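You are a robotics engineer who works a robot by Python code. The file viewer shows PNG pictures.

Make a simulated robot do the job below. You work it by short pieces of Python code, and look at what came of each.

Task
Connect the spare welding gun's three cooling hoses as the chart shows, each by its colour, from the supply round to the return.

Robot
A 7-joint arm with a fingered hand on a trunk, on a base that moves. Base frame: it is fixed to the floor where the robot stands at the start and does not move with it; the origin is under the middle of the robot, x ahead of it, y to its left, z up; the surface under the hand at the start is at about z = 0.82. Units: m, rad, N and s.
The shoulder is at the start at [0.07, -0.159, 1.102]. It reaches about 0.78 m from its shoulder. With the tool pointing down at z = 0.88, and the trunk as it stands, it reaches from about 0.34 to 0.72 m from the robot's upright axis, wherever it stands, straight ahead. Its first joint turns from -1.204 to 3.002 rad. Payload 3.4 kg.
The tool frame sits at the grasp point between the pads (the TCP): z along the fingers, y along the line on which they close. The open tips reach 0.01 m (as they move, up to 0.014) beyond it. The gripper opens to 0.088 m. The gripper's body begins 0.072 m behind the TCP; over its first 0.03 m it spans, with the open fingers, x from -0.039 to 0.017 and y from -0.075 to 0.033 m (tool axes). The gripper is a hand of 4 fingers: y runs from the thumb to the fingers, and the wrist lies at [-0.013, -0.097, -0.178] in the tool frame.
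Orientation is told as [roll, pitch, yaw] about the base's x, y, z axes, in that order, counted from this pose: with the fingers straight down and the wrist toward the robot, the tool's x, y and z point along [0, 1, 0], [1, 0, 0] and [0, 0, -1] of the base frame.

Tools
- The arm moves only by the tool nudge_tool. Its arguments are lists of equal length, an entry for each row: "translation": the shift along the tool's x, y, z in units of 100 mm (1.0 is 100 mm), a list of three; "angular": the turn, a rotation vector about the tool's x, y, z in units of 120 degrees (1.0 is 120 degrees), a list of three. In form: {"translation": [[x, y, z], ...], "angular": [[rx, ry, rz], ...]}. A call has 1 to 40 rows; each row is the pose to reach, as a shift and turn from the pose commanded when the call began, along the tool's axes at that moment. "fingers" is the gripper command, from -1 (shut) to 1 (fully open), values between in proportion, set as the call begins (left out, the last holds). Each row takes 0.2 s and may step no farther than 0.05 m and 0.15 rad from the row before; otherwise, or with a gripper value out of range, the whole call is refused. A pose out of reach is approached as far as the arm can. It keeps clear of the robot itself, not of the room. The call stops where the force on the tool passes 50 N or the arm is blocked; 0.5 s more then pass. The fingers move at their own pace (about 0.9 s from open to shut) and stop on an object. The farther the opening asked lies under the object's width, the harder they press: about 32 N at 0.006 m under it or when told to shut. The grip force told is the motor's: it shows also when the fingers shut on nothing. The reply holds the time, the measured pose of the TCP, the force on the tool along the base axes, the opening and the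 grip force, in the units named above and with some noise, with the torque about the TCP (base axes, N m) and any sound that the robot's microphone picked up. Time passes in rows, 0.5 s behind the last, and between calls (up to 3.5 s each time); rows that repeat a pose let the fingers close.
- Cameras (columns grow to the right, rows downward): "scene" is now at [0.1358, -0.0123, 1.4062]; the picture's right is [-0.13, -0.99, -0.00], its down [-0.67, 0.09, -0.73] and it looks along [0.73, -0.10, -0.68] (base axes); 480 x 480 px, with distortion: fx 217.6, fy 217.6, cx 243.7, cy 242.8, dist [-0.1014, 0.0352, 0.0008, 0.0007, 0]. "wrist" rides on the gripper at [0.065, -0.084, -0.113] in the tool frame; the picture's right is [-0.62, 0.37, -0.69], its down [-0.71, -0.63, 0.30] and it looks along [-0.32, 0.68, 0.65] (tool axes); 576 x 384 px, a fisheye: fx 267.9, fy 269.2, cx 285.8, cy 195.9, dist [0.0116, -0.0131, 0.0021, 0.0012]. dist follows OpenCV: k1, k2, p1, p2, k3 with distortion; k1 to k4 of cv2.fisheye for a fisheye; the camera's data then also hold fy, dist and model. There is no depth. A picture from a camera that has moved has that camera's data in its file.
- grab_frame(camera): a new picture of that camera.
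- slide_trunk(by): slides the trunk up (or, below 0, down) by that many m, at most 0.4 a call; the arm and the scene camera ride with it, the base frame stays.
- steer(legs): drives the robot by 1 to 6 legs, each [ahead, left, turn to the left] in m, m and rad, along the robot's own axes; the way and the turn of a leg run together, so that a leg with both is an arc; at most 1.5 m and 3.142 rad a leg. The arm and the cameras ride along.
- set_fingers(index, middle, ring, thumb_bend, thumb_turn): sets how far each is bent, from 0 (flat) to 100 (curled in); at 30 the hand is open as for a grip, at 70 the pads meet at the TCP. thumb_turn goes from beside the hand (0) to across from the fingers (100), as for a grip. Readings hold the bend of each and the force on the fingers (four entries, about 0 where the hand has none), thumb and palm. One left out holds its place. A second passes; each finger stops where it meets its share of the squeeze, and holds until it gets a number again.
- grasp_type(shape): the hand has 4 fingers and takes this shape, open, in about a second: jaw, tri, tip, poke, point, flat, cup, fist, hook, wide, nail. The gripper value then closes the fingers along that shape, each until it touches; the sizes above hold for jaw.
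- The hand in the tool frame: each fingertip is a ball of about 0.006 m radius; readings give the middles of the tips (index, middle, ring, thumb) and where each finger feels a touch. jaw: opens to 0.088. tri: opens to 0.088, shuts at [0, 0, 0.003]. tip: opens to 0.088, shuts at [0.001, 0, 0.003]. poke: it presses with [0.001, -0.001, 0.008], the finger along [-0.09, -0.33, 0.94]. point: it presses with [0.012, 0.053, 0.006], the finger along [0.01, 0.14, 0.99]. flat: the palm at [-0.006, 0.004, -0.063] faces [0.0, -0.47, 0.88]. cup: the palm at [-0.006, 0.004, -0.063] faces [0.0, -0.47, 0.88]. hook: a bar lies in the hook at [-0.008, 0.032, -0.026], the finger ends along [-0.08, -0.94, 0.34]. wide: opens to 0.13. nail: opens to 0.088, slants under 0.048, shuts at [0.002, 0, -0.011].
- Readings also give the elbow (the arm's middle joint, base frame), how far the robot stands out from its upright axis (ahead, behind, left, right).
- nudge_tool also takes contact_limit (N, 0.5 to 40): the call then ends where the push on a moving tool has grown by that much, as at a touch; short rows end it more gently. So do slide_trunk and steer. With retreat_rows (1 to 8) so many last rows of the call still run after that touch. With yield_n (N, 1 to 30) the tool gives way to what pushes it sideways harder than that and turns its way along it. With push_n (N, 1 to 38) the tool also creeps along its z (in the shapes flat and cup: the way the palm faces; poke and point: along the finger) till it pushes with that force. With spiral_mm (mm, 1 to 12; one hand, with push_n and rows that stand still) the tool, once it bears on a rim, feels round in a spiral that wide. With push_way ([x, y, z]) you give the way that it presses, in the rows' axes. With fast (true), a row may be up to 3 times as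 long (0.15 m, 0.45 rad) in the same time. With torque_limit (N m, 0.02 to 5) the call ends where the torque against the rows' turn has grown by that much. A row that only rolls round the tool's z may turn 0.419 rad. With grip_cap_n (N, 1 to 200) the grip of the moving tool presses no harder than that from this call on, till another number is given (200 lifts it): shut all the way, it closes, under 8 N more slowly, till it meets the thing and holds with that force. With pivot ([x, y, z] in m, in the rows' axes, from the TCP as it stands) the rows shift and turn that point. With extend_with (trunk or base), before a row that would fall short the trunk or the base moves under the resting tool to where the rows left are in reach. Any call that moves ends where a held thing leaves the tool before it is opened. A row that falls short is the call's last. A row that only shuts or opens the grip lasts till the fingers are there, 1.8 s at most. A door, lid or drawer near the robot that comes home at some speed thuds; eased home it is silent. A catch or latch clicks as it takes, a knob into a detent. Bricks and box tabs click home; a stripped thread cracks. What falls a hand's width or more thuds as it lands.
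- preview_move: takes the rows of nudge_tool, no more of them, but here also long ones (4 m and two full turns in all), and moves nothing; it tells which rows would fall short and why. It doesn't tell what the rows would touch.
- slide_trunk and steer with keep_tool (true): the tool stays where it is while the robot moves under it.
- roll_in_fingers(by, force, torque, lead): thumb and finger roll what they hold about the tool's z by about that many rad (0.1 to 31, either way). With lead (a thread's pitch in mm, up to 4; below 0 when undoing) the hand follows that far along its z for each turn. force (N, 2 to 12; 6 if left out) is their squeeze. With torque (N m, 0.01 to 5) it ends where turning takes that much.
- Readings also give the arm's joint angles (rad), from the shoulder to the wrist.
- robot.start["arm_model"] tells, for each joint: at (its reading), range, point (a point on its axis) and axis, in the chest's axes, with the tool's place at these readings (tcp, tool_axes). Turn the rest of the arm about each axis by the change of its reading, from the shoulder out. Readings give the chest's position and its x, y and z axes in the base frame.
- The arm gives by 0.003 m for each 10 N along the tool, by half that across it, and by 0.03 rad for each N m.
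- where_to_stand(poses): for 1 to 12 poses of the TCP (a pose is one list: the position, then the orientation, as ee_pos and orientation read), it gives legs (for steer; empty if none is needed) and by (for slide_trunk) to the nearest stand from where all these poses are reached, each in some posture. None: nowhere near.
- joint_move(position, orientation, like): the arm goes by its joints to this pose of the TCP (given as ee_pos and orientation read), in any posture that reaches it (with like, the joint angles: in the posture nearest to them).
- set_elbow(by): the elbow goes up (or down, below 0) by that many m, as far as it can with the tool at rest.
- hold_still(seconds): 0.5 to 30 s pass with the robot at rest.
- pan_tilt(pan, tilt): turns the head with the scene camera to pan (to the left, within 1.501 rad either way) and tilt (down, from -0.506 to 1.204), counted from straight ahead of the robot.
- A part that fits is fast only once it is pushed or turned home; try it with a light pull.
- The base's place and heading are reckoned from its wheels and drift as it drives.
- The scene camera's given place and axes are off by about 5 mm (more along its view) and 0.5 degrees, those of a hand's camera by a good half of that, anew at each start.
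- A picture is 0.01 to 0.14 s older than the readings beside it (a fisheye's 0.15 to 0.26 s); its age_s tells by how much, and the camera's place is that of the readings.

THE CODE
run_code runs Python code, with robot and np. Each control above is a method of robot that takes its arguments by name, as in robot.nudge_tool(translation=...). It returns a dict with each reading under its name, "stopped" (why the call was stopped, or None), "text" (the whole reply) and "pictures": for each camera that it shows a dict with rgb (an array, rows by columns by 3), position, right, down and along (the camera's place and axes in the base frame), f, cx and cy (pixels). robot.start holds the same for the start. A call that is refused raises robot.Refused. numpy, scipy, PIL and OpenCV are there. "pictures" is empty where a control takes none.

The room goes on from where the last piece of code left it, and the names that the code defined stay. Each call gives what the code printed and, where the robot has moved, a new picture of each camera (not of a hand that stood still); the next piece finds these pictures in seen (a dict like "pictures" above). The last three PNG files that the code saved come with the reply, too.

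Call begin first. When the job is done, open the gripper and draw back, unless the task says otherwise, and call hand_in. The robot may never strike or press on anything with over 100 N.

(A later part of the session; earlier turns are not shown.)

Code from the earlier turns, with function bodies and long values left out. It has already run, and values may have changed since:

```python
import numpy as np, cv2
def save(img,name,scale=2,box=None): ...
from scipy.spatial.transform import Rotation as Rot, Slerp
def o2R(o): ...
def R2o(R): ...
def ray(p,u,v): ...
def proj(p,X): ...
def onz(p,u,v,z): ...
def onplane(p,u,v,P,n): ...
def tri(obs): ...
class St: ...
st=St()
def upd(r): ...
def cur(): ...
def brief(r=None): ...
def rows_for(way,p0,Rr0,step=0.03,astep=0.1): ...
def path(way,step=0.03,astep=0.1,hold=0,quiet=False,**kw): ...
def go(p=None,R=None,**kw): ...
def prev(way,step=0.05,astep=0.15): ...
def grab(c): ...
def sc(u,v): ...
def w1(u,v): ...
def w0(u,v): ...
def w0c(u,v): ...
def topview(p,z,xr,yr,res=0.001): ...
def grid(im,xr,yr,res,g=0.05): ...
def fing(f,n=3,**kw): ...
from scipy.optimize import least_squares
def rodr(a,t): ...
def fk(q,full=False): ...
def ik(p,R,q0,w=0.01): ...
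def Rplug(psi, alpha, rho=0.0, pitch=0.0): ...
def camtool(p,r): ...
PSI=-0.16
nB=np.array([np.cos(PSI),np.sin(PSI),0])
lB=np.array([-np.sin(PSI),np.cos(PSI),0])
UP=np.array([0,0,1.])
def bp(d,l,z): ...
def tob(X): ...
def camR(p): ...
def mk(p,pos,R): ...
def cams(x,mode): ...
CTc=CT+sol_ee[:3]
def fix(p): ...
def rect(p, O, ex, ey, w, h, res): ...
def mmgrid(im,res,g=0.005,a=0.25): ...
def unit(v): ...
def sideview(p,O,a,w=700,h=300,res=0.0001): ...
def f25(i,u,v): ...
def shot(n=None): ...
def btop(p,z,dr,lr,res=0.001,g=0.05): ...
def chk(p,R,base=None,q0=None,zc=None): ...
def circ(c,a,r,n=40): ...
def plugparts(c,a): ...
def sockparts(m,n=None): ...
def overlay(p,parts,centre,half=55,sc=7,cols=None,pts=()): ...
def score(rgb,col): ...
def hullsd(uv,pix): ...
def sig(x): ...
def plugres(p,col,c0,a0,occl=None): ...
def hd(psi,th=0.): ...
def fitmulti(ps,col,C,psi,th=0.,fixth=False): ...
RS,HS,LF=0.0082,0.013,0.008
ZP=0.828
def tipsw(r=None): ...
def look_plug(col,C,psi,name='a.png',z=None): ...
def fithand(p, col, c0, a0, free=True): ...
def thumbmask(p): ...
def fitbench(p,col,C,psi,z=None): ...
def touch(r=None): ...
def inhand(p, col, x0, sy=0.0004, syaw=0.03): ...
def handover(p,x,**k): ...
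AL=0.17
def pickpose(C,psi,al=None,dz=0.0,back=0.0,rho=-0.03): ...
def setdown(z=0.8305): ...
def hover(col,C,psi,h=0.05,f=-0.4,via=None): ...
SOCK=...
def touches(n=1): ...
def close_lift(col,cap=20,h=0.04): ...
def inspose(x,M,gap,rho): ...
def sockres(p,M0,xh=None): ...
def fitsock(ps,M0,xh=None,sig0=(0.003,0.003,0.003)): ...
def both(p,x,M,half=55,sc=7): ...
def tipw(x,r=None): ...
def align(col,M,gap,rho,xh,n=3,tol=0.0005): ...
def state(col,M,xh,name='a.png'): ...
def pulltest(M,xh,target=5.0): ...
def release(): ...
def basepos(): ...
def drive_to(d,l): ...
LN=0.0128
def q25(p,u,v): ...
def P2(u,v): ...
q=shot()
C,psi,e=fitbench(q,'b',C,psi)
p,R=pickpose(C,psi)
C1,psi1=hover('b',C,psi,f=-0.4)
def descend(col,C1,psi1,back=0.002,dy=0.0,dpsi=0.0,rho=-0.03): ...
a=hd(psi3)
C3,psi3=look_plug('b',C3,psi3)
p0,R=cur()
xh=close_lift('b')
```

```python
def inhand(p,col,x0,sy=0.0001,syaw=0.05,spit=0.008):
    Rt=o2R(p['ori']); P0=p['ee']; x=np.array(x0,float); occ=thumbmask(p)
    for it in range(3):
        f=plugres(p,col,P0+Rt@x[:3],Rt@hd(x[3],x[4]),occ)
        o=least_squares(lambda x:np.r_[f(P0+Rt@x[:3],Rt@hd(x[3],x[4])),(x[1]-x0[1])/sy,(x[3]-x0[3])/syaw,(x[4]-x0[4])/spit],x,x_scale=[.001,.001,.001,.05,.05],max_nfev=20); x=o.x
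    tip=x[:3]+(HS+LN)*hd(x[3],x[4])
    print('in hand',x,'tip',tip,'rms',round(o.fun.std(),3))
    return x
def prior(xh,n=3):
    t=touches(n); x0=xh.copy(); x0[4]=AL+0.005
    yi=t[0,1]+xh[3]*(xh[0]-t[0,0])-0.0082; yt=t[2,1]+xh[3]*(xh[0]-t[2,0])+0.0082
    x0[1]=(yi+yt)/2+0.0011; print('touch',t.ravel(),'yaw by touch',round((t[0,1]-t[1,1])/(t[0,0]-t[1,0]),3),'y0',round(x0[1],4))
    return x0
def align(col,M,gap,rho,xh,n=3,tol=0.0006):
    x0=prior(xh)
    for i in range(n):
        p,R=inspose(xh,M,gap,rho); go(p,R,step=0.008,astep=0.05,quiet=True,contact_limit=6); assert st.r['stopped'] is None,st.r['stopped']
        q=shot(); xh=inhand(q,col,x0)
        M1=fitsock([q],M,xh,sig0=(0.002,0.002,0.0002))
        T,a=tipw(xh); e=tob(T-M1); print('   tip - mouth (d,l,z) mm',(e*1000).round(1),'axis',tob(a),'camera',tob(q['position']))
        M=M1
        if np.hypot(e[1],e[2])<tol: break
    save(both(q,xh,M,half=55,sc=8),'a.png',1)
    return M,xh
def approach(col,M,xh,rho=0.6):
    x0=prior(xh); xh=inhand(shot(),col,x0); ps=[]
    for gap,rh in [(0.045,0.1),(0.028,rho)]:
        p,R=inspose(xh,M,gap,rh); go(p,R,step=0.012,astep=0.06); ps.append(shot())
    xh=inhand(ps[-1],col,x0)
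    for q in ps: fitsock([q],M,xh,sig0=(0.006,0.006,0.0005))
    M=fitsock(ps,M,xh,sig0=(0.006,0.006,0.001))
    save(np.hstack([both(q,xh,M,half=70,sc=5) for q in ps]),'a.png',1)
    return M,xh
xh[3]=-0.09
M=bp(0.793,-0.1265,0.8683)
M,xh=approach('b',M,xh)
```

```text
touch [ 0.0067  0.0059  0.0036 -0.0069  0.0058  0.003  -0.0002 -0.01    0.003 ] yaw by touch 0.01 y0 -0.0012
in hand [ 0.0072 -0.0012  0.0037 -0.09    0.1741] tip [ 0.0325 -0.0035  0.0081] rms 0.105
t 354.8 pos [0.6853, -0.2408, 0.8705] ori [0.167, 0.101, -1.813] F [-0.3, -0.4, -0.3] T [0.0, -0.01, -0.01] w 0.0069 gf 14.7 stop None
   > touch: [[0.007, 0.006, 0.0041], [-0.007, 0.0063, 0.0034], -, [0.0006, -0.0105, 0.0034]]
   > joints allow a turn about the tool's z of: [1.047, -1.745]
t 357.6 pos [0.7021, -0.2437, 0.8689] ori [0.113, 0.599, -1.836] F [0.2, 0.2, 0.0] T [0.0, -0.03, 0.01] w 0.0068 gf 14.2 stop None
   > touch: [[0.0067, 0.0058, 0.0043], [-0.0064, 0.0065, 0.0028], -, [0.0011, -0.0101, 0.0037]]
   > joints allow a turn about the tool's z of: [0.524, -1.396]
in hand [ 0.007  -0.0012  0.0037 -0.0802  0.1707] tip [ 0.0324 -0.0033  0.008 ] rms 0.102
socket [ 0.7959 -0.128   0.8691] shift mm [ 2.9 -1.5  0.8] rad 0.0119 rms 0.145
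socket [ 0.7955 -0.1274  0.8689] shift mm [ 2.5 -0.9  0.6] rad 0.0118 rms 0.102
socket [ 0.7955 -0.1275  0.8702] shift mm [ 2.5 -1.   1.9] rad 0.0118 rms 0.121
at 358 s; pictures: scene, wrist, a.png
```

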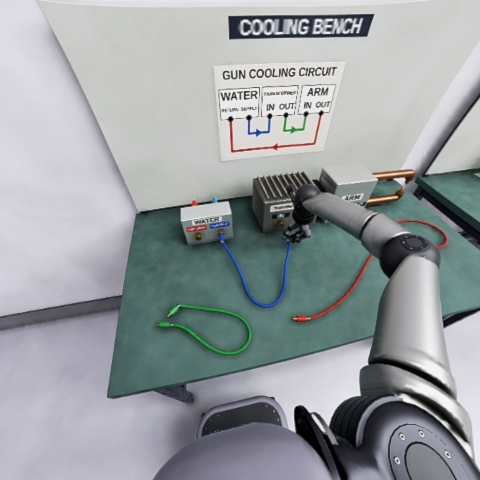

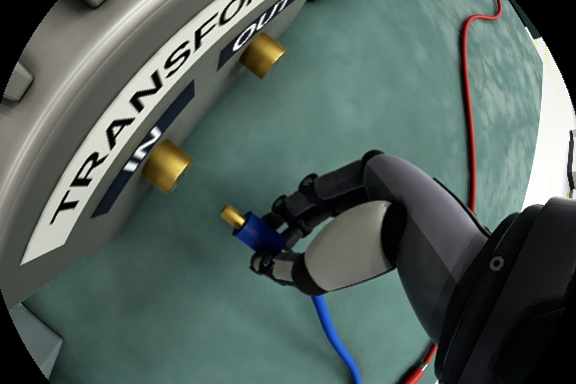

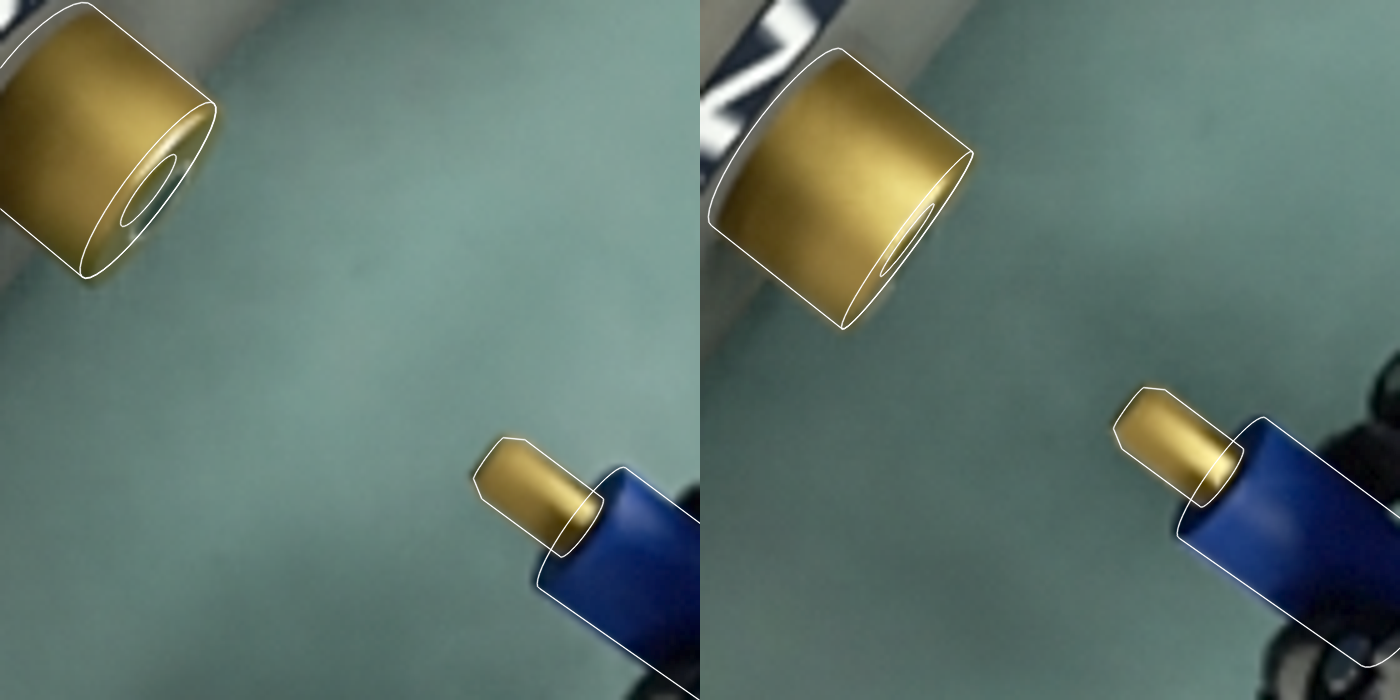

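```python
M[2]=0.869
M,xh=align('b',M,0.004,0.6,xh)
p0,R=cur(); r=go(p0+0.012*nB,R,step=0.001,contact_limit=5)
q=state('b',M,xh,'b.png')
```

```text
touch [ 0.0072  0.0058  0.0039 -0.007   0.0057  0.0029 -0.     -0.0099  0.0032] yaw by touch 0.002 y0 -0.0012
in hand [ 0.0067 -0.0012  0.0038 -0.0719  0.1737] tip [ 0.0321 -0.003   0.0083] rms 0.151
socket [ 0.7924 -0.1272  0.869 ] shift mm [-3.   0.2  0. ] rad 0.0116 rms 0.095
   tip - mouth (d,l,z) mm [-3.4 -0.1 -0.7] axis [ 0.9999 -0.0038 -0.0096] camera [ 0.8055 -0.1328  1.0148]
in hand [ 0.0066 -0.0012  0.004  -0.0635  0.1732] tip [ 0.032  -0.0028  0.0085] rms 0.133
socket [ 0.7932 -0.1279  0.8691] shift mm [ 0.8 -0.7  0. ] rad 0.0116 rms 0.09
   tip - mouth (d,l,z) mm [-4.2  0.5 -0.1] axis [ 0.9999 -0.0141 -0.0063] camera [ 0.8044 -0.1331  1.0158]
t 365.7 pos [0.7322, -0.2487, 0.8695] ori [0.114, 0.601, -1.831] F [-1.7, -1.2, -1.0] T [-0.01, 0.06, -0.04] w 0.0048 gf 20.3 stop stopped in row 11: the force on the tool changed by as much as was asked; the commanded pose now lies on the row's line, as far along as the tool got
   > touch: [[0.0083, 0.0073, 0.0039], [-0.0031, 0.0063, 0.0028], -, [0.001, -0.0101, 0.0032]]
   > joints allow a turn about the tool's z of: [0.175, -1.396]
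   > stopped in row 11: the force on the tool changed by as much as was asked; the commanded pose now lies on the row's line, as far along as the tool got
tip - mouth mm [ 4.   2.  -0.5] meanF [-2.  -1.2 -2. ] gf 20.0 touch [[0.0077, 0.0069, 0.004], [-0.0026, 0.0059, 0.0031], None, [0.0009, -0.0091, 0.0031]]
at 366 s; pictures: scene, wrist, a.png, b.png
```

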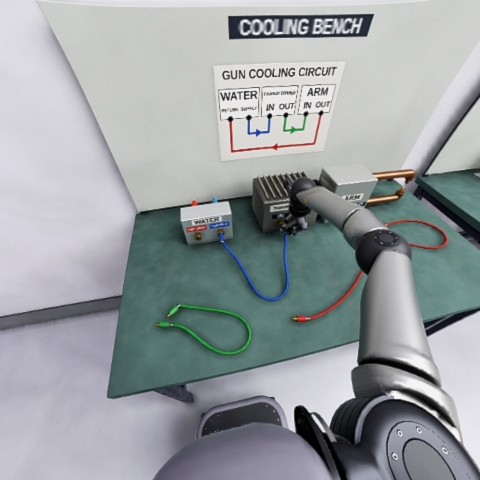

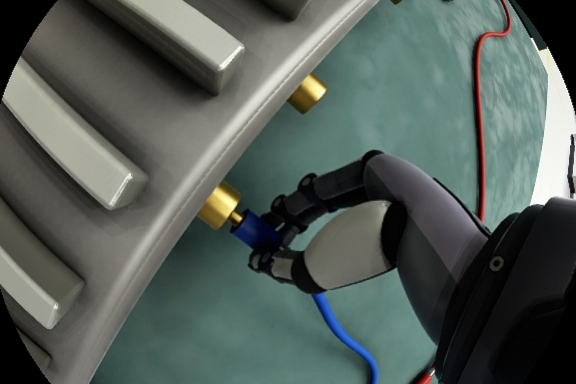

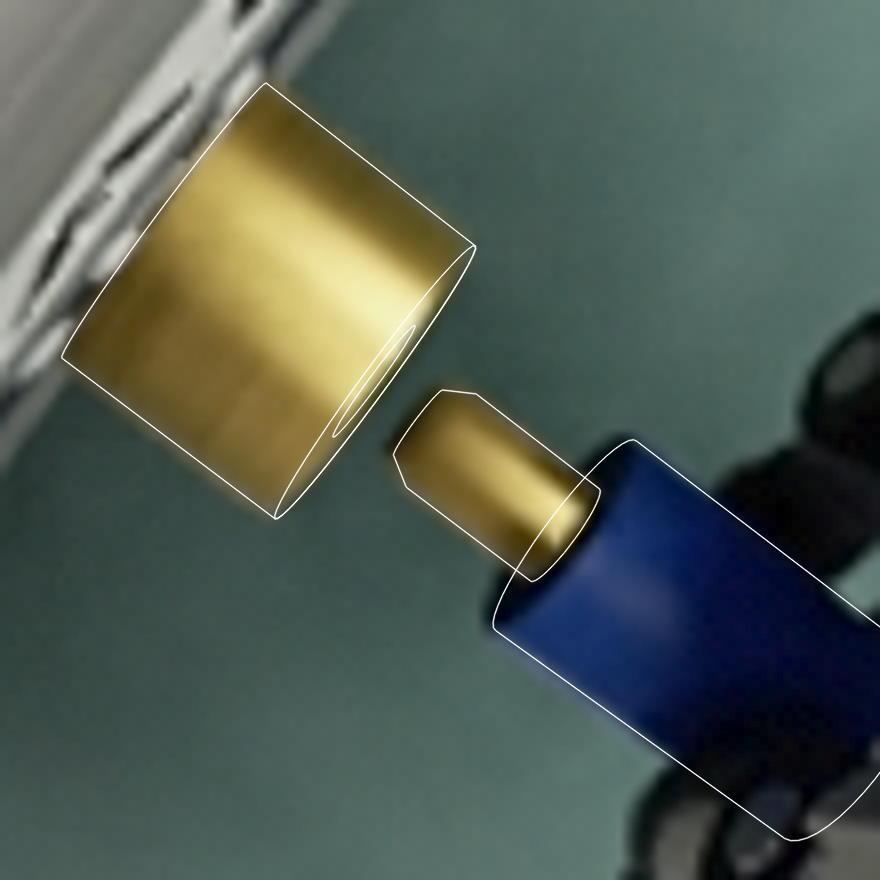

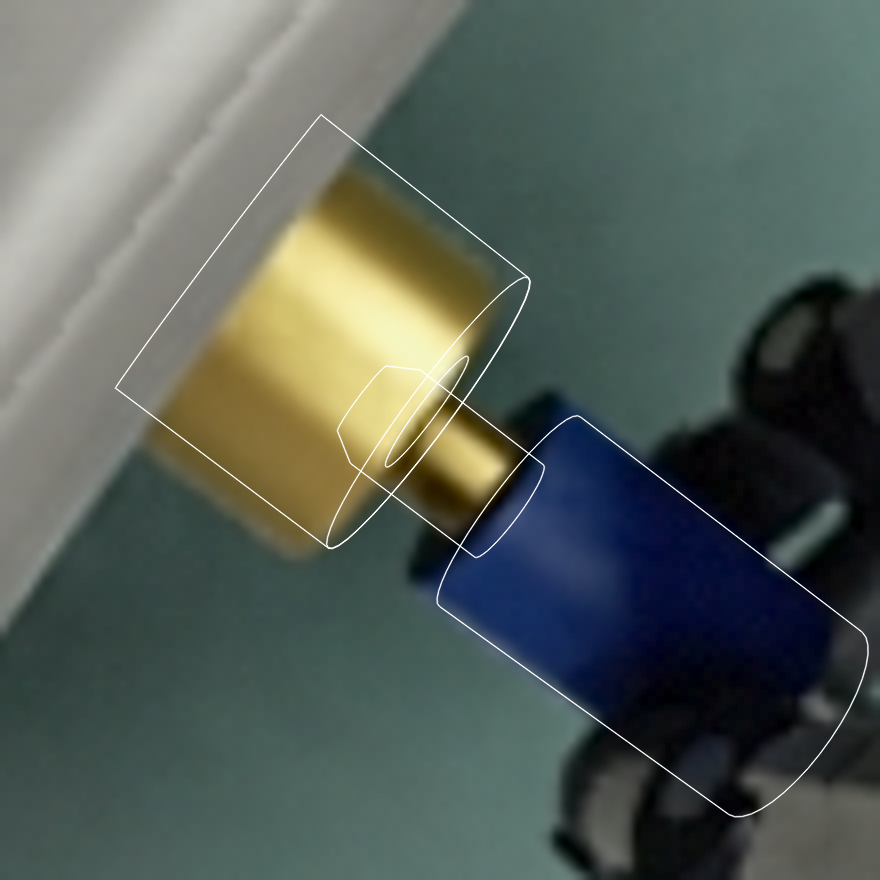

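```python
p0,R=cur(); r=go(p0+0.007*nB,R,step=0.0007,contact_limit=12,grip_cap_n=28)
q=state('b',M,xh,'a.png')
if 'heard' not in r['text']:
    p0,R=cur(); r=go(p0+0.008*nB,R,step=0.0007,contact_limit=12)
    q=state('b',M,xh,'b.png')
```

```text
t 368.6 pos [0.7354, -0.2504, 0.8708] ori [0.119, 0.599, -1.821] F [-9.0, 1.8, -1.1] T [0.04, 0.04, -0.04] w 0.0029 gf 28.3 stop None
   > touch: [[0.0071, 0.006, 0.0046], [-0.0066, 0.0051, 0.0035], -, [0.0003, -0.0104, 0.0036]]
   > joints allow a turn about the tool's z of: [0.175, -1.396]
tip - mouth mm [ 5.8 -0.3 -0.5] meanF [-8.5 -0.4 -1.1] gf 28.5 touch [[0.0081, 0.0062, 0.0035], [-0.0057, 0.0044, 0.0033], None, [-0.0002, -0.0101, 0.0026]]
t 372.3 pos [0.7384, -0.2504, 0.8694] ori [0.113, 0.596, -1.824] F [-9.4, -0.8, 1.0] T [0.0, 0.09, -0.07] w 0.0026 gf 28.0 stop stopped in row 12: the force on the tool changed by as much as was asked; the commanded pose now lies on the row's line, as far along as the tool got
   > touch: [[0.0082, 0.0061, 0.004], [-0.0062, 0.006, 0.0035], -, [-0.0012, -0.0095, 0.0034]]
   > joints allow a turn about the tool's z of: [0.175, -1.396]
   > stopped in row 12: the force on the tool changed by as much as was asked; the commanded pose now lies on the row's line, as far along as the tool got
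tip - mouth mm [ 8.7  0.3 -1.9] meanF [-9.  -2.7  1. ] gf 28.2 touch [[0.0078, 0.0063, 0.0038], [-0.0057, 0.0061, 0.0033], None, [-0.0004, -0.0101, 0.0032]]
at 373 s; pictures: scene, wrist, a.png, b.png
```

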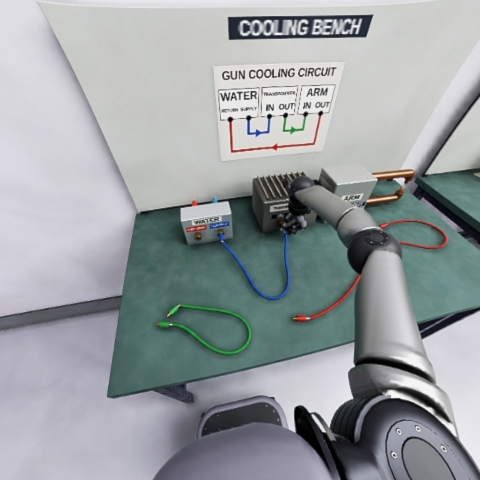

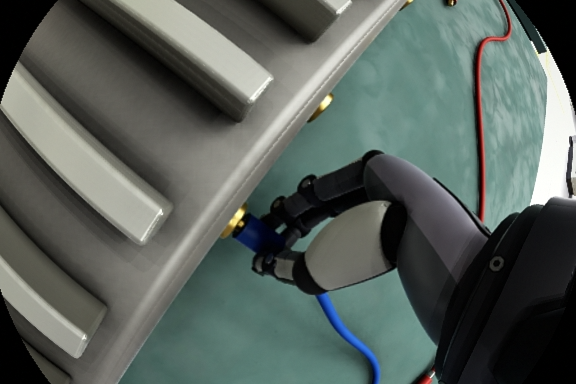

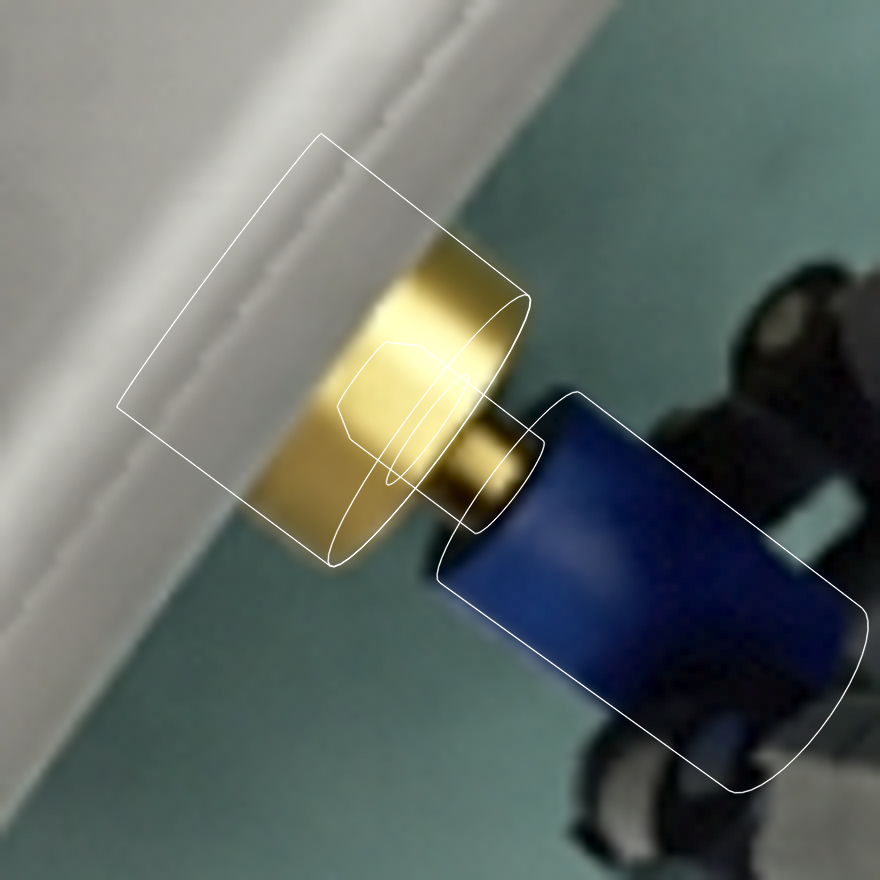

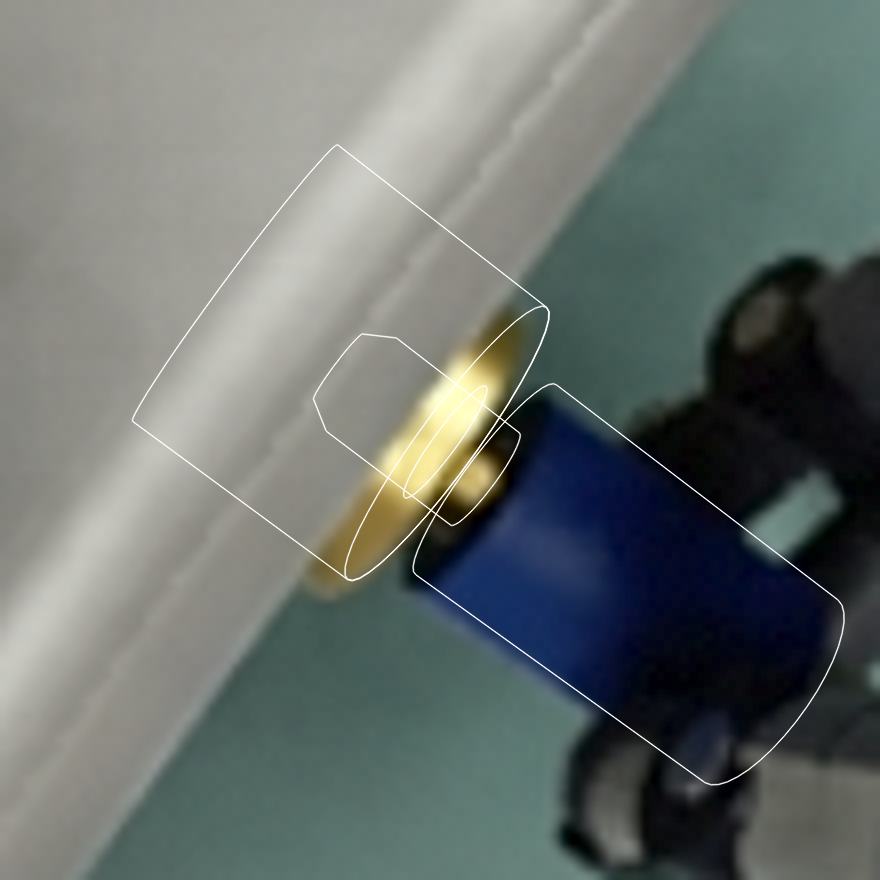

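```python
p0,R=cur(); r=go(p0+0.007*nB-0.001*lB,R,step=0.0007,contact_limit=16)
q=state('b',M,xh,'a.png')
```

```text
t 375.2 pos [0.7386, -0.2522, 0.8697] ori [0.11, 0.591, -1.827] F [-21.1, 3.4, -2.7] T [0.06, 0.14, -0.05] w 0.0026 gf 28.0 stop None
   > touch: [[0.008, 0.0058, 0.0034], [-0.0064, 0.0053, 0.0043], -, [-0.002, -0.0102, 0.0037]]
   > joints allow a turn about the tool's z of: [0.175, -1.571]
tip - mouth mm [ 9.3 -1.5 -2. ] meanF [-21.6   0.1  -1.9] gf 28.1 touch [[0.0082, 0.0063, 0.0038], [-0.0068, 0.0061, 0.0043], None, [-0.0022, -0.0102, 0.0032]]
at 376 s; pictures: scene, wrist, a.png
```

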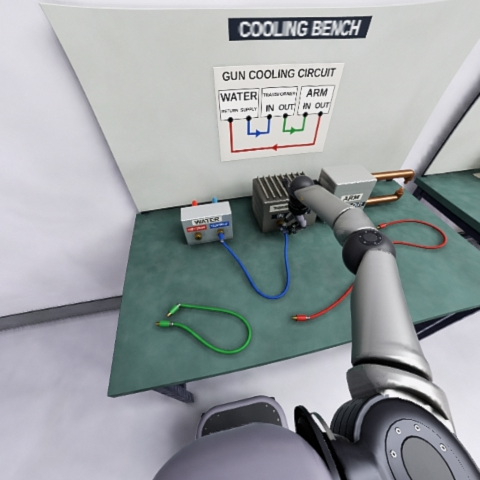

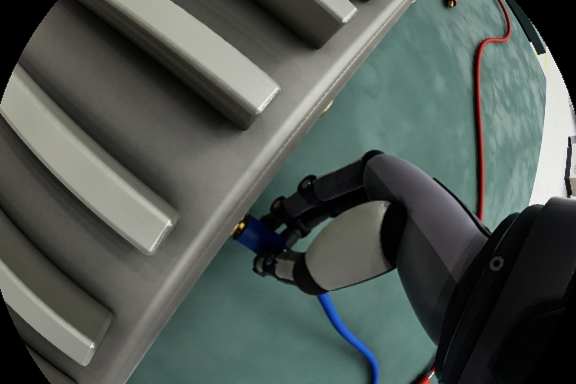

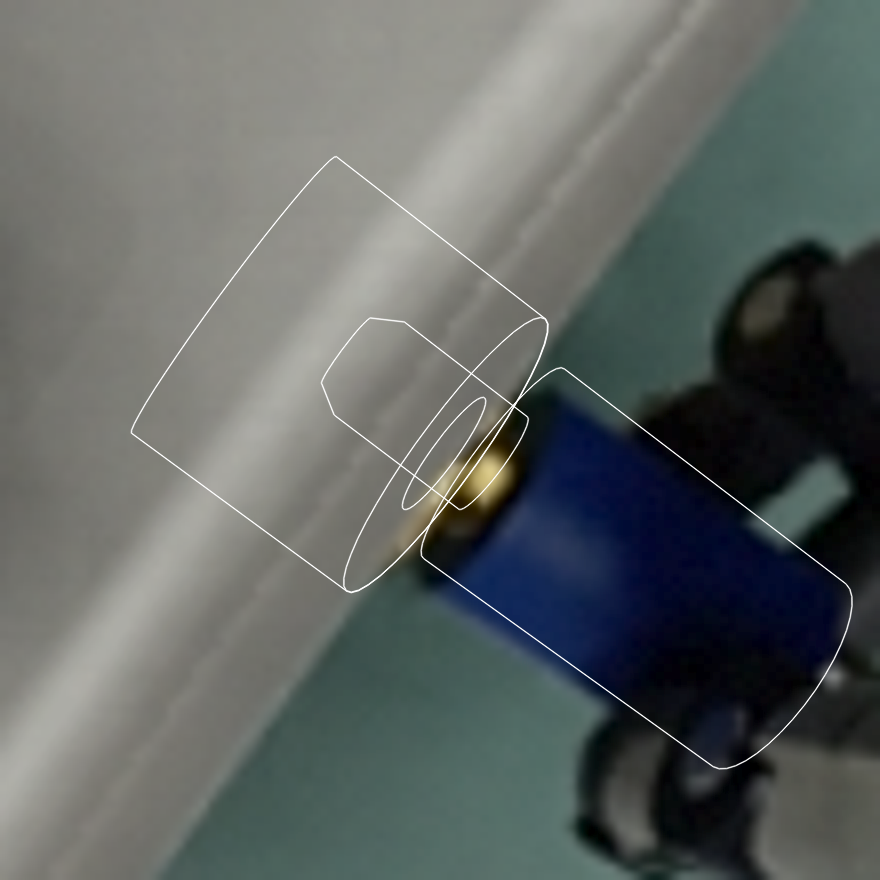

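```python
def wrench(n=5,M=M):
    Fs=[];Ts=[];Ps=[]
    for i in range(n):
        r=upd(robot.hold_still(seconds=0.5)); Fs.append(r.get('mean force',r['force'])); Ts.append(r['ft_torque']); Ps.append(r['ee_pos'])
    F=np.mean(Fs,0); T=np.mean(Ts,0); p=np.mean(Ps,0)
    tip,a=tipw(xh); piv=tip-0.005*a
    Tm=T-np.cross(piv-p,F)
    print('F',tob(F).round(1),'T about nipple (d,l,z)',tob(Tm).round(3),'tip-mouth',(tob(tip-M)*1000).round(1))
    return tob(F),tob(Tm)
def tilt(dpitch=0.,dyaw=0.,shift=(0,0,0),**kw):
    # dpitch>0: nose down; dyaw>0: nose left; about the nipple's middle
    p0,R=cur(); tip,a=tipw(xh); piv=tip-0.005*a
    D=Rot.from_rotvec(dpitch*lB+dyaw*UP).as_matrix()
    return go(piv+D@(p0-piv)+bp(*shift),D@R,step=0.0007,astep=0.012,**kw)
p0,R=cur(); go(p0-0.005*nB,R,step=0.001,quiet=True)
wrench()
tilt(0.05,-0.02); wrench()
q=state('b',M,xh,'a.png')
```

```text
F [-11.   -0.3  -0.6] T about nipple (d,l,z) [-0.013  0.026 -0.05 ] tip-mouth [ 8.8 -1.6 -1.8]
t 380.9 pos [0.7377, -0.2499, 0.8712] ori [0.059, 0.593, -1.874] F [-12.0, -0.8, -3.2] T [-0.02, 0.09, -0.06] w 0.0024 gf 28.0 stop None
   > touch: [[0.0073, 0.0055, 0.0035], [-0.0062, 0.0056, 0.0046], -, [-0.0014, -0.0102, 0.003]]
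   > joints allow a turn about the tool's z of: [0.0, -1.396]
F [-11.4  -2.6  -2.3] T about nipple (d,l,z) [-0.011 -0.008 -0.001] tip-mouth [ 7.9  0.1 -1.8]
tip - mouth mm [ 7.9  0.1 -1.8] meanF [-11.2  -2.6  -2.3] gf 28.4 touch [[0.0081, 0.0063, 0.0041], [-0.006, 0.0066, 0.0038], None, [-0.0026, -0.0099, 0.0037]]
at 384 s; pictures: scene, wrist, a.png
```

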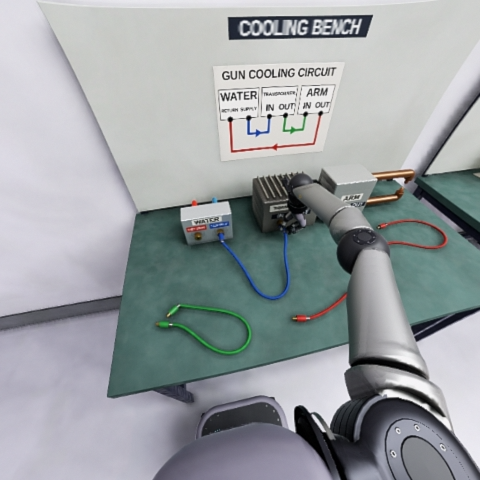

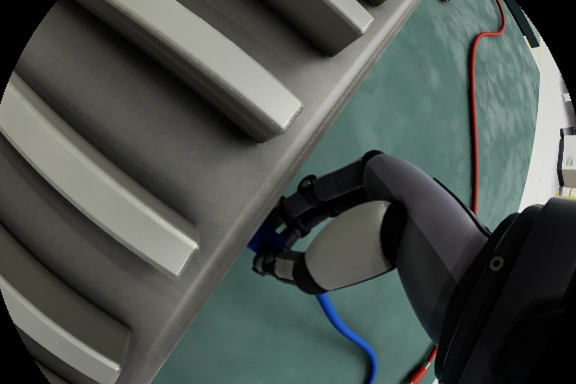

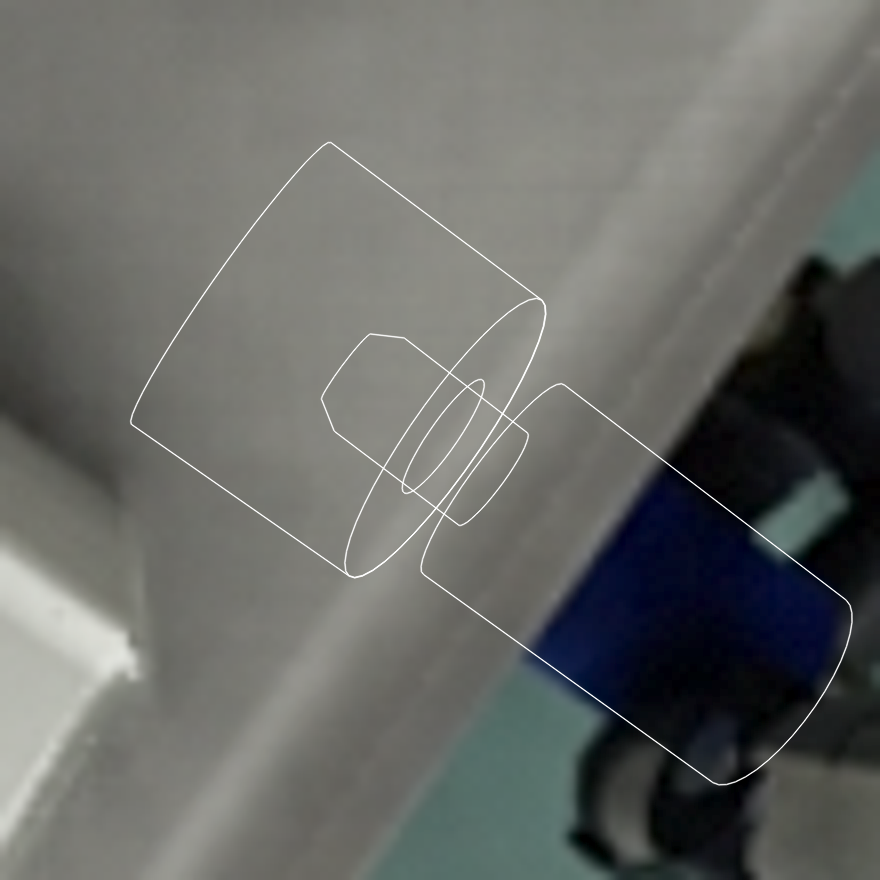

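```python
tilt(0,0,(0,-0.001,-0.001),quiet=True); wrench(3)
for i in range(4):
    p0,R=cur(); r=go(p0+0.0025*nB,R,step=0.0007,contact_limit=12)
    F,T=wrench(2)
    if 'heard' in r['text'] or F[0]<-27: break
```

```text
F [-11.4  -1.   -1. ] T about nipple (d,l,z) [-0.004 -0.012 -0.012] tip-mouth [ 8.1 -0.4 -2.1]
t 387.6 pos [0.7403, -0.2522, 0.8713] ori [0.06, 0.591, -1.874] F [-14.4, 1.3, -1.9] T [0.01, 0.07, -0.01] w 0.0024 gf 27.8 stop None
   > touch: [[0.0082, 0.0066, 0.0038], [-0.006, 0.0058, 0.0044], -, [-0.0021, -0.0101, 0.0028]]
   > joints allow a turn about the tool's z of: [0.0, -1.396]
F [-13.9  -1.   -1.4] T about nipple (d,l,z) [-0.001 -0.019 -0.017] tip-mouth [10.9 -1.7 -1.8]
t 389.8 pos [0.7415, -0.2533, 0.8702] ori [0.057, 0.591, -1.876] F [-14.0, 1.5, 0.1] T [0.03, 0.12, -0.01] w 0.0024 gf 27.6 stop None
   > touch: [[0.0072, 0.0058, 0.0041], [-0.0059, 0.0069, 0.0042], -, [-0.0021, -0.0101, 0.0025]]
   > joints allow a turn about the tool's z of: [0.0, -1.571]
   > heard: snap
F [-15.5  -0.7  -0.8] T about nipple (d,l,z) [ 0.008  0.018 -0.023] tip-mouth [12.1 -2.7 -2.8]
at 391 s; pictures: scene, wrist
```

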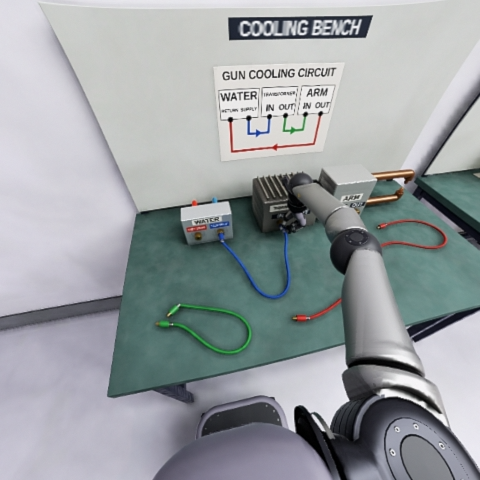

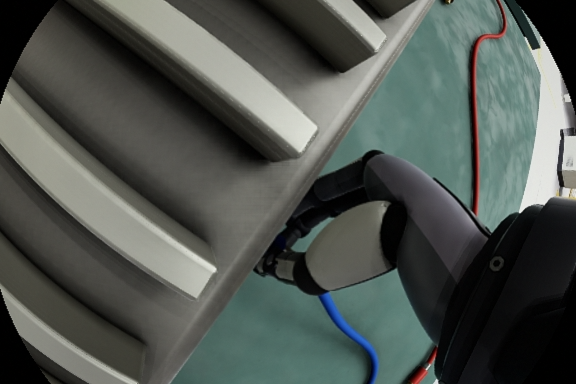

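```python
f=pulltest(M,xh)
q=state('b',M,xh,'a.png')
assert f>3.5
release()
r=go(bp(0.68,-0.08,0.94),Rplug(0.5,0.3)); pa=shot(); save(pa,'b.png',2.5)
SOCK['tin']=M
```

```text
depth 11.9 F [-9.9 -0.6 -1.4] gf 28.4 None None
  depth 11.6 F [-6.7 -1.5 -1.5] gf 28.7 None None
  depth 11.4 F [-2.5 -1.1 -1.8] gf 28.1 None None
  depth 11.1 F [ 0.3 -1.  -2.2] gf 28.2 None None
  depth 12.7 F [ 6.1 -1.7 -1.2] gf 28.1 None None
tip - mouth mm [12.6 -1.2 -1.2] meanF [ 6.4 -1.6 -1.7] gf 28.2 touch [[0.0081, 0.0064, 0.0039], [-0.0052, 0.005, 0.0044], None, [-0.0004, -0.0102, 0.0038]]
t 399.4 pos [0.7415, -0.2504, 0.8714] ori [0.068, 0.594, -1.87] F [0.1, -0.6, -1.6] T [0.01, 0.02, 0.01] w 0.0311 gf 0.1 stop None
   > mean force: [0.16, -0.21, -0.18]
   > joints allow a turn about the tool's z of: [0.0, -1.396]
t 403.0 pos [0.6907, -0.2703, 0.911] ori [0.068, 0.594, -1.87] F [0.2, 0.2, -0.9] T [-0.01, 0.0, -0.02] w 0.0311 gf 0.0 stop None
   > joints allow a turn about the tool's z of: [0.524, -1.571]
t 405.6 pos [0.6567, -0.1866, 0.9403] ori [0.3, -0.001, -1.076] F [0.0, -0.4, 0.7] T [0.01, 0.0, 0.01] w 0.0311 gf 0.0 stop None
   > joints allow a turn about the tool's z of: [4.712, -1.222]
at 406 s; pictures: scene, wrist, a.png, b.png
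```

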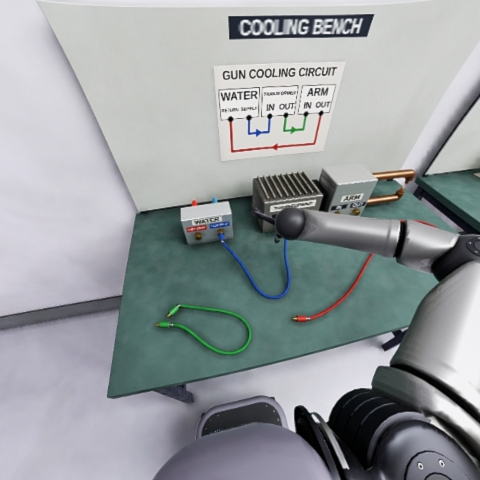

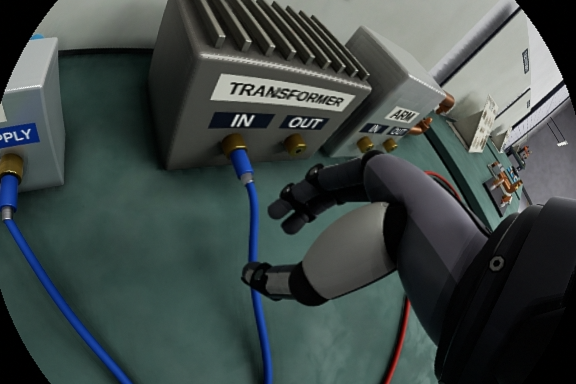

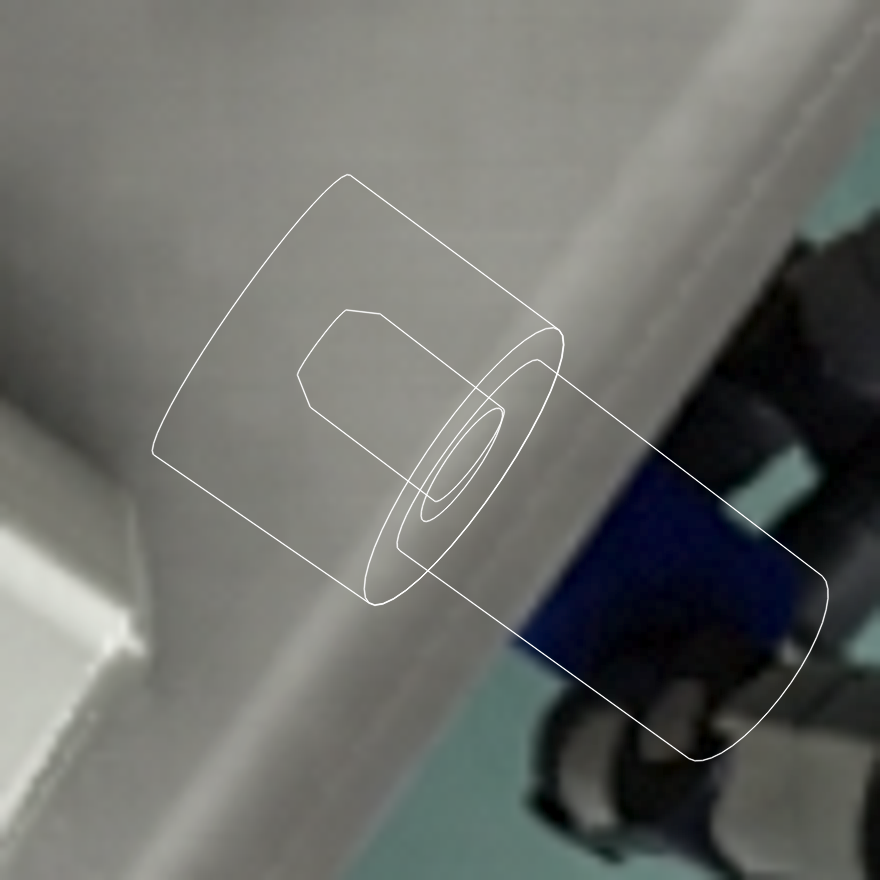

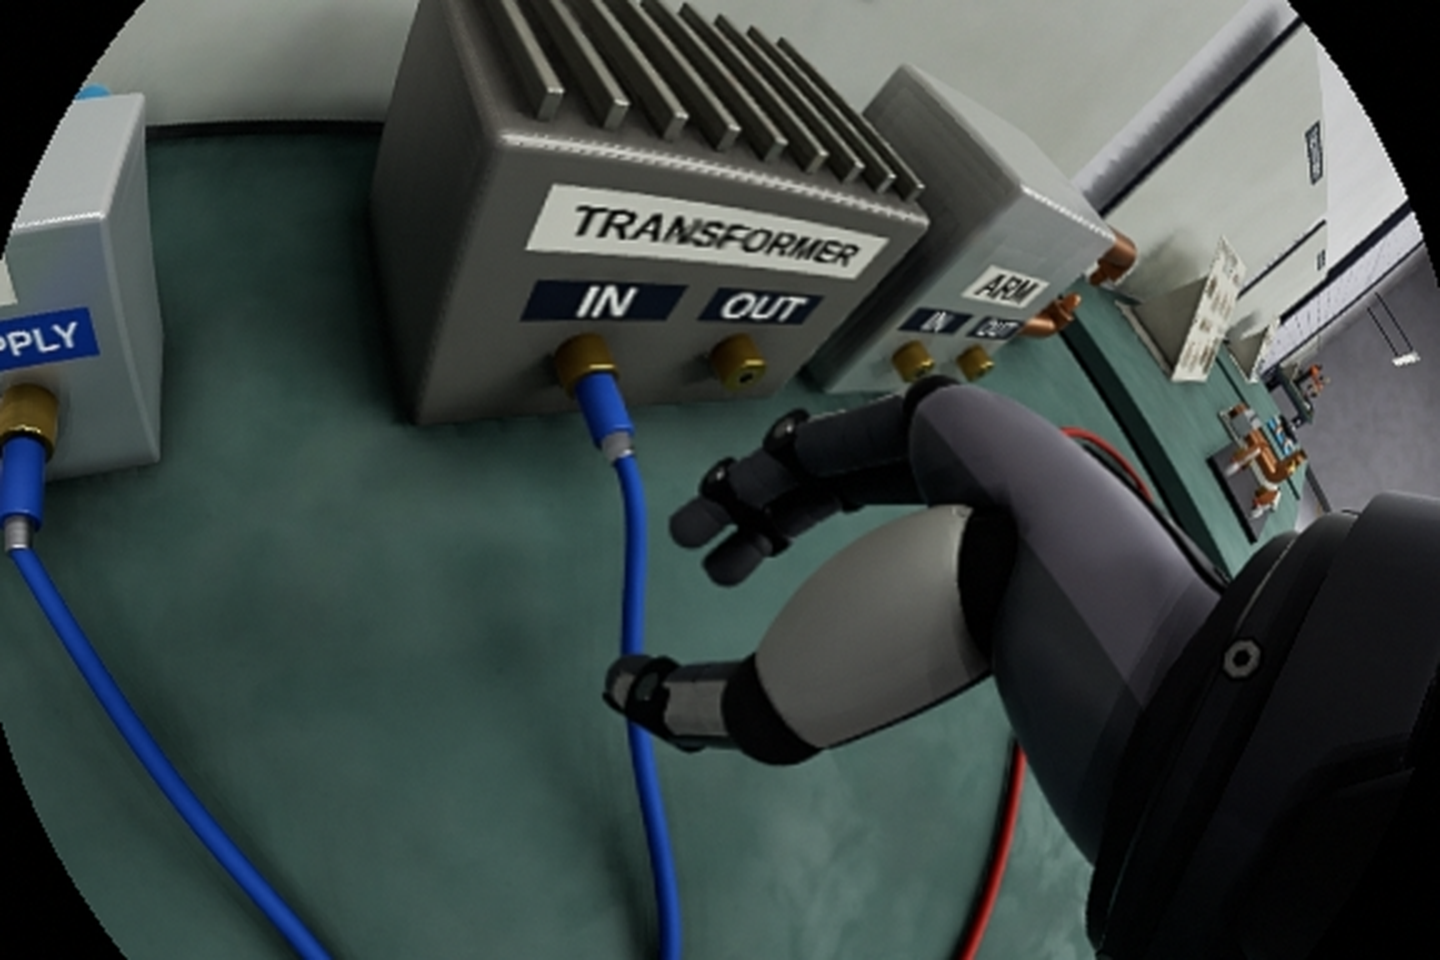

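```python
Rm=Rplug(1.0,0.14,0.6)
prev([(bp(0.58,0.0,1.1),Rplug(0.8,0.14,0.4)),(bp(0.55,0.10,1.25),Rm)])
r=path([(bp(0.58,0.0,1.1),Rplug(0.8,0.14,0.4)),(bp(0.55,0.10,1.25),Rm)])
r=upd(robot.pan_tilt(pan=0.0,tilt=0.2))
S=grab('scene'); p0,R=cur(); cam=p0+R@CTc; print(S['position'],cam)
d=unit(cam-S['position']); ex=unit(np.cross(d,UP))
im=mmgrid(rect(S,cam,ex,-UP,900,1100,0.0002)[:],0.0002,0.01)
save(im,'a.png',1)
im=overlay(S,[],p0,half=25,sc=14,pts=tipsw()); save(im,'b.png',1)
```

```text
every row is in reach
fingertips at the last pose, as now bent (base frame): [[0.578, 0.009, 1.236], [0.57, -0.002, 1.236], [0.562, -0.022, 1.289], [0.545, 0.022, 1.262]]
t 410.0 pos [0.561, 0.0126, 1.2516] ori [0.134, 0.601, -0.575] F [-1.1, 0.9, 0.3] T [0.03, -0.02, 0.0] w 0.0311 gf 0.1 stop None
   > joints allow a turn about the tool's z of: [0.524, -1.571]
[0.3028 0.0996 1.4793] [0.5864 0.0515 1.396 ]
at 411 s; pictures: scene, wrist, a.png, b.png
```

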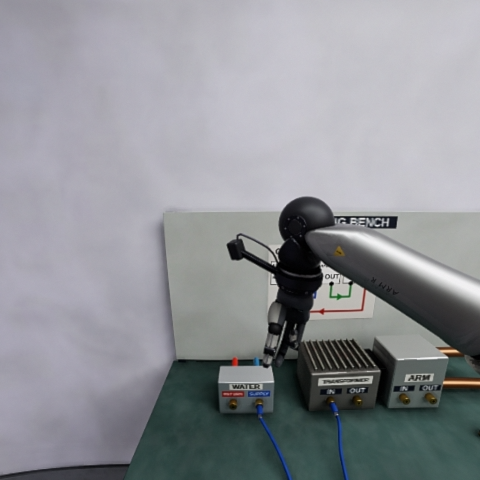

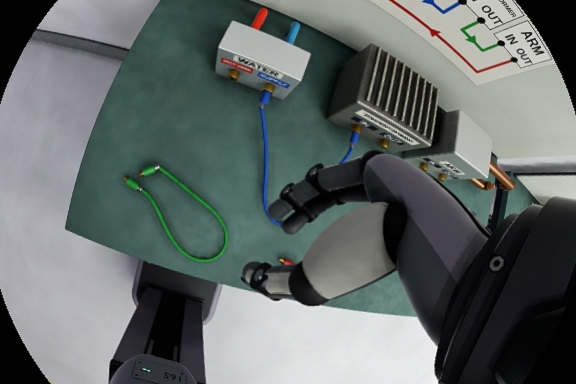

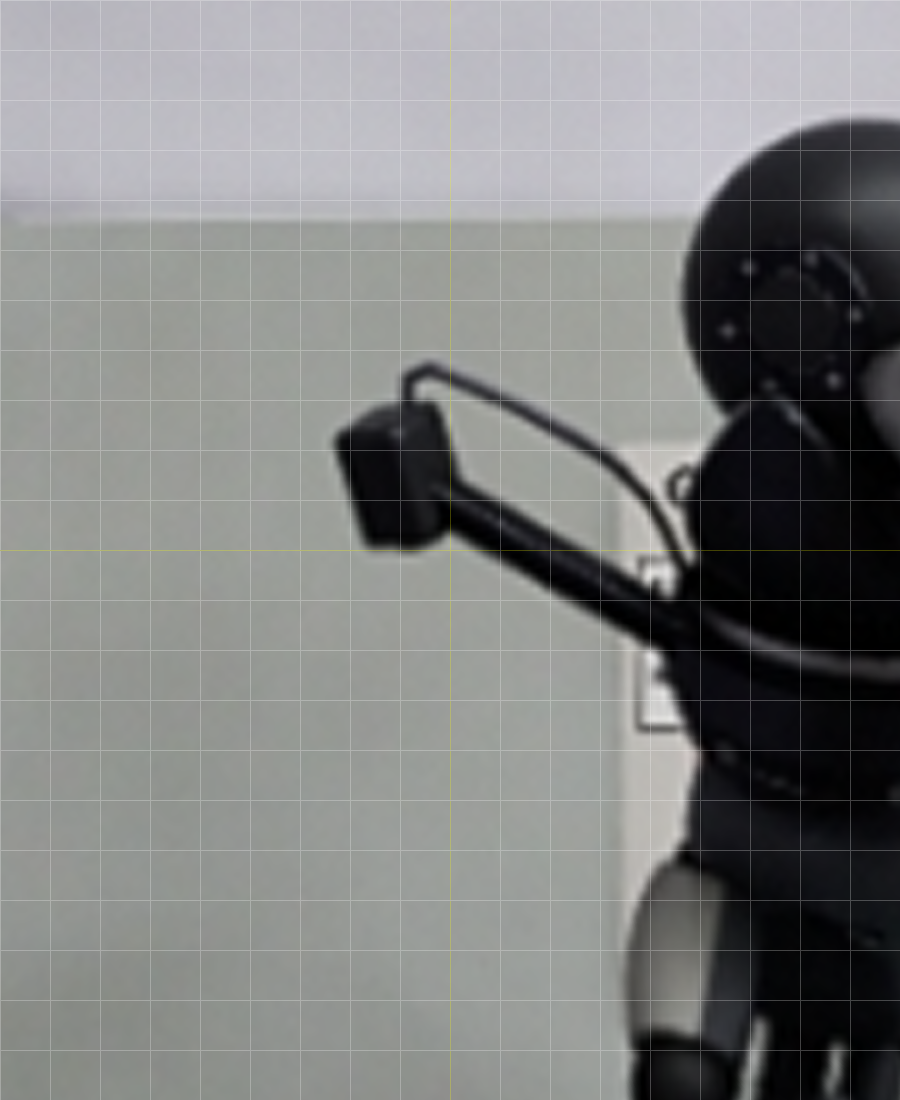

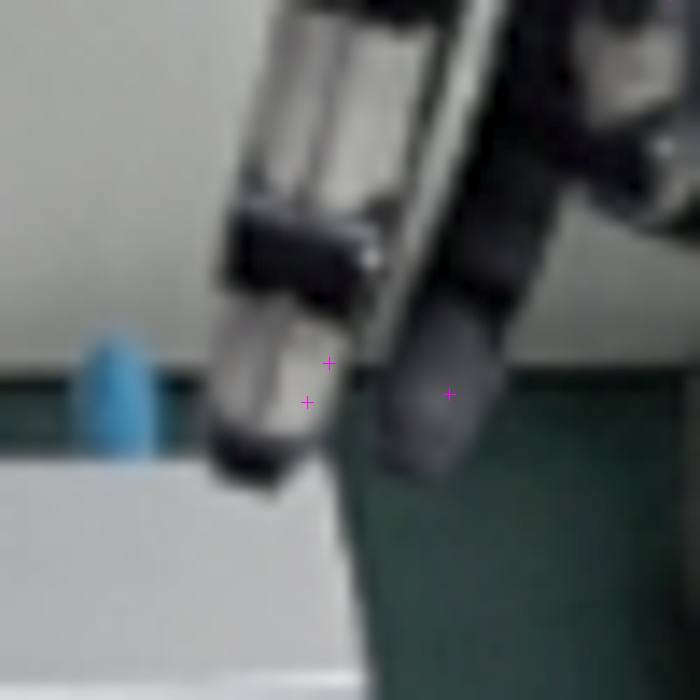

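```python
r=upd(robot.pan_tilt(pan=0.0,tilt=0.85))
r=path([(bp(0.53,0.2,1.05),Rplug(1.6,AL,0.1)),(bp(0.50,0.27,0.92),Rplug(2.0,AL))]); pa=shot()
save(btop(pa,ZP,(0.40,0.70),(0.1,0.45),0.0004),'b.png',1)
C,psi,e=fitbench(pa,'g',bp(0.563,0.275,ZP),2.3+PSI); print(tob(C),psi-PSI,e)
save(overlay(pa,plugparts(C,hd(psi)),C),'a.png',1)
```

```text
t 416.2 pos [0.5379, 0.1876, 0.9231] ori [0.171, -0.004, 0.43] F [0.1, -0.2, -0.4] T [-0.01, -0.03, 0.0] w 0.0311 gf 0.0 stop None
   > joints allow a turn about the tool's z of: [5.934, -0.524]
[0.5647 0.2736 0.828 ] 2.236300795148592 0.09666619870293812
at 417 s; pictures: scene, wrist, b.png, a.png
```

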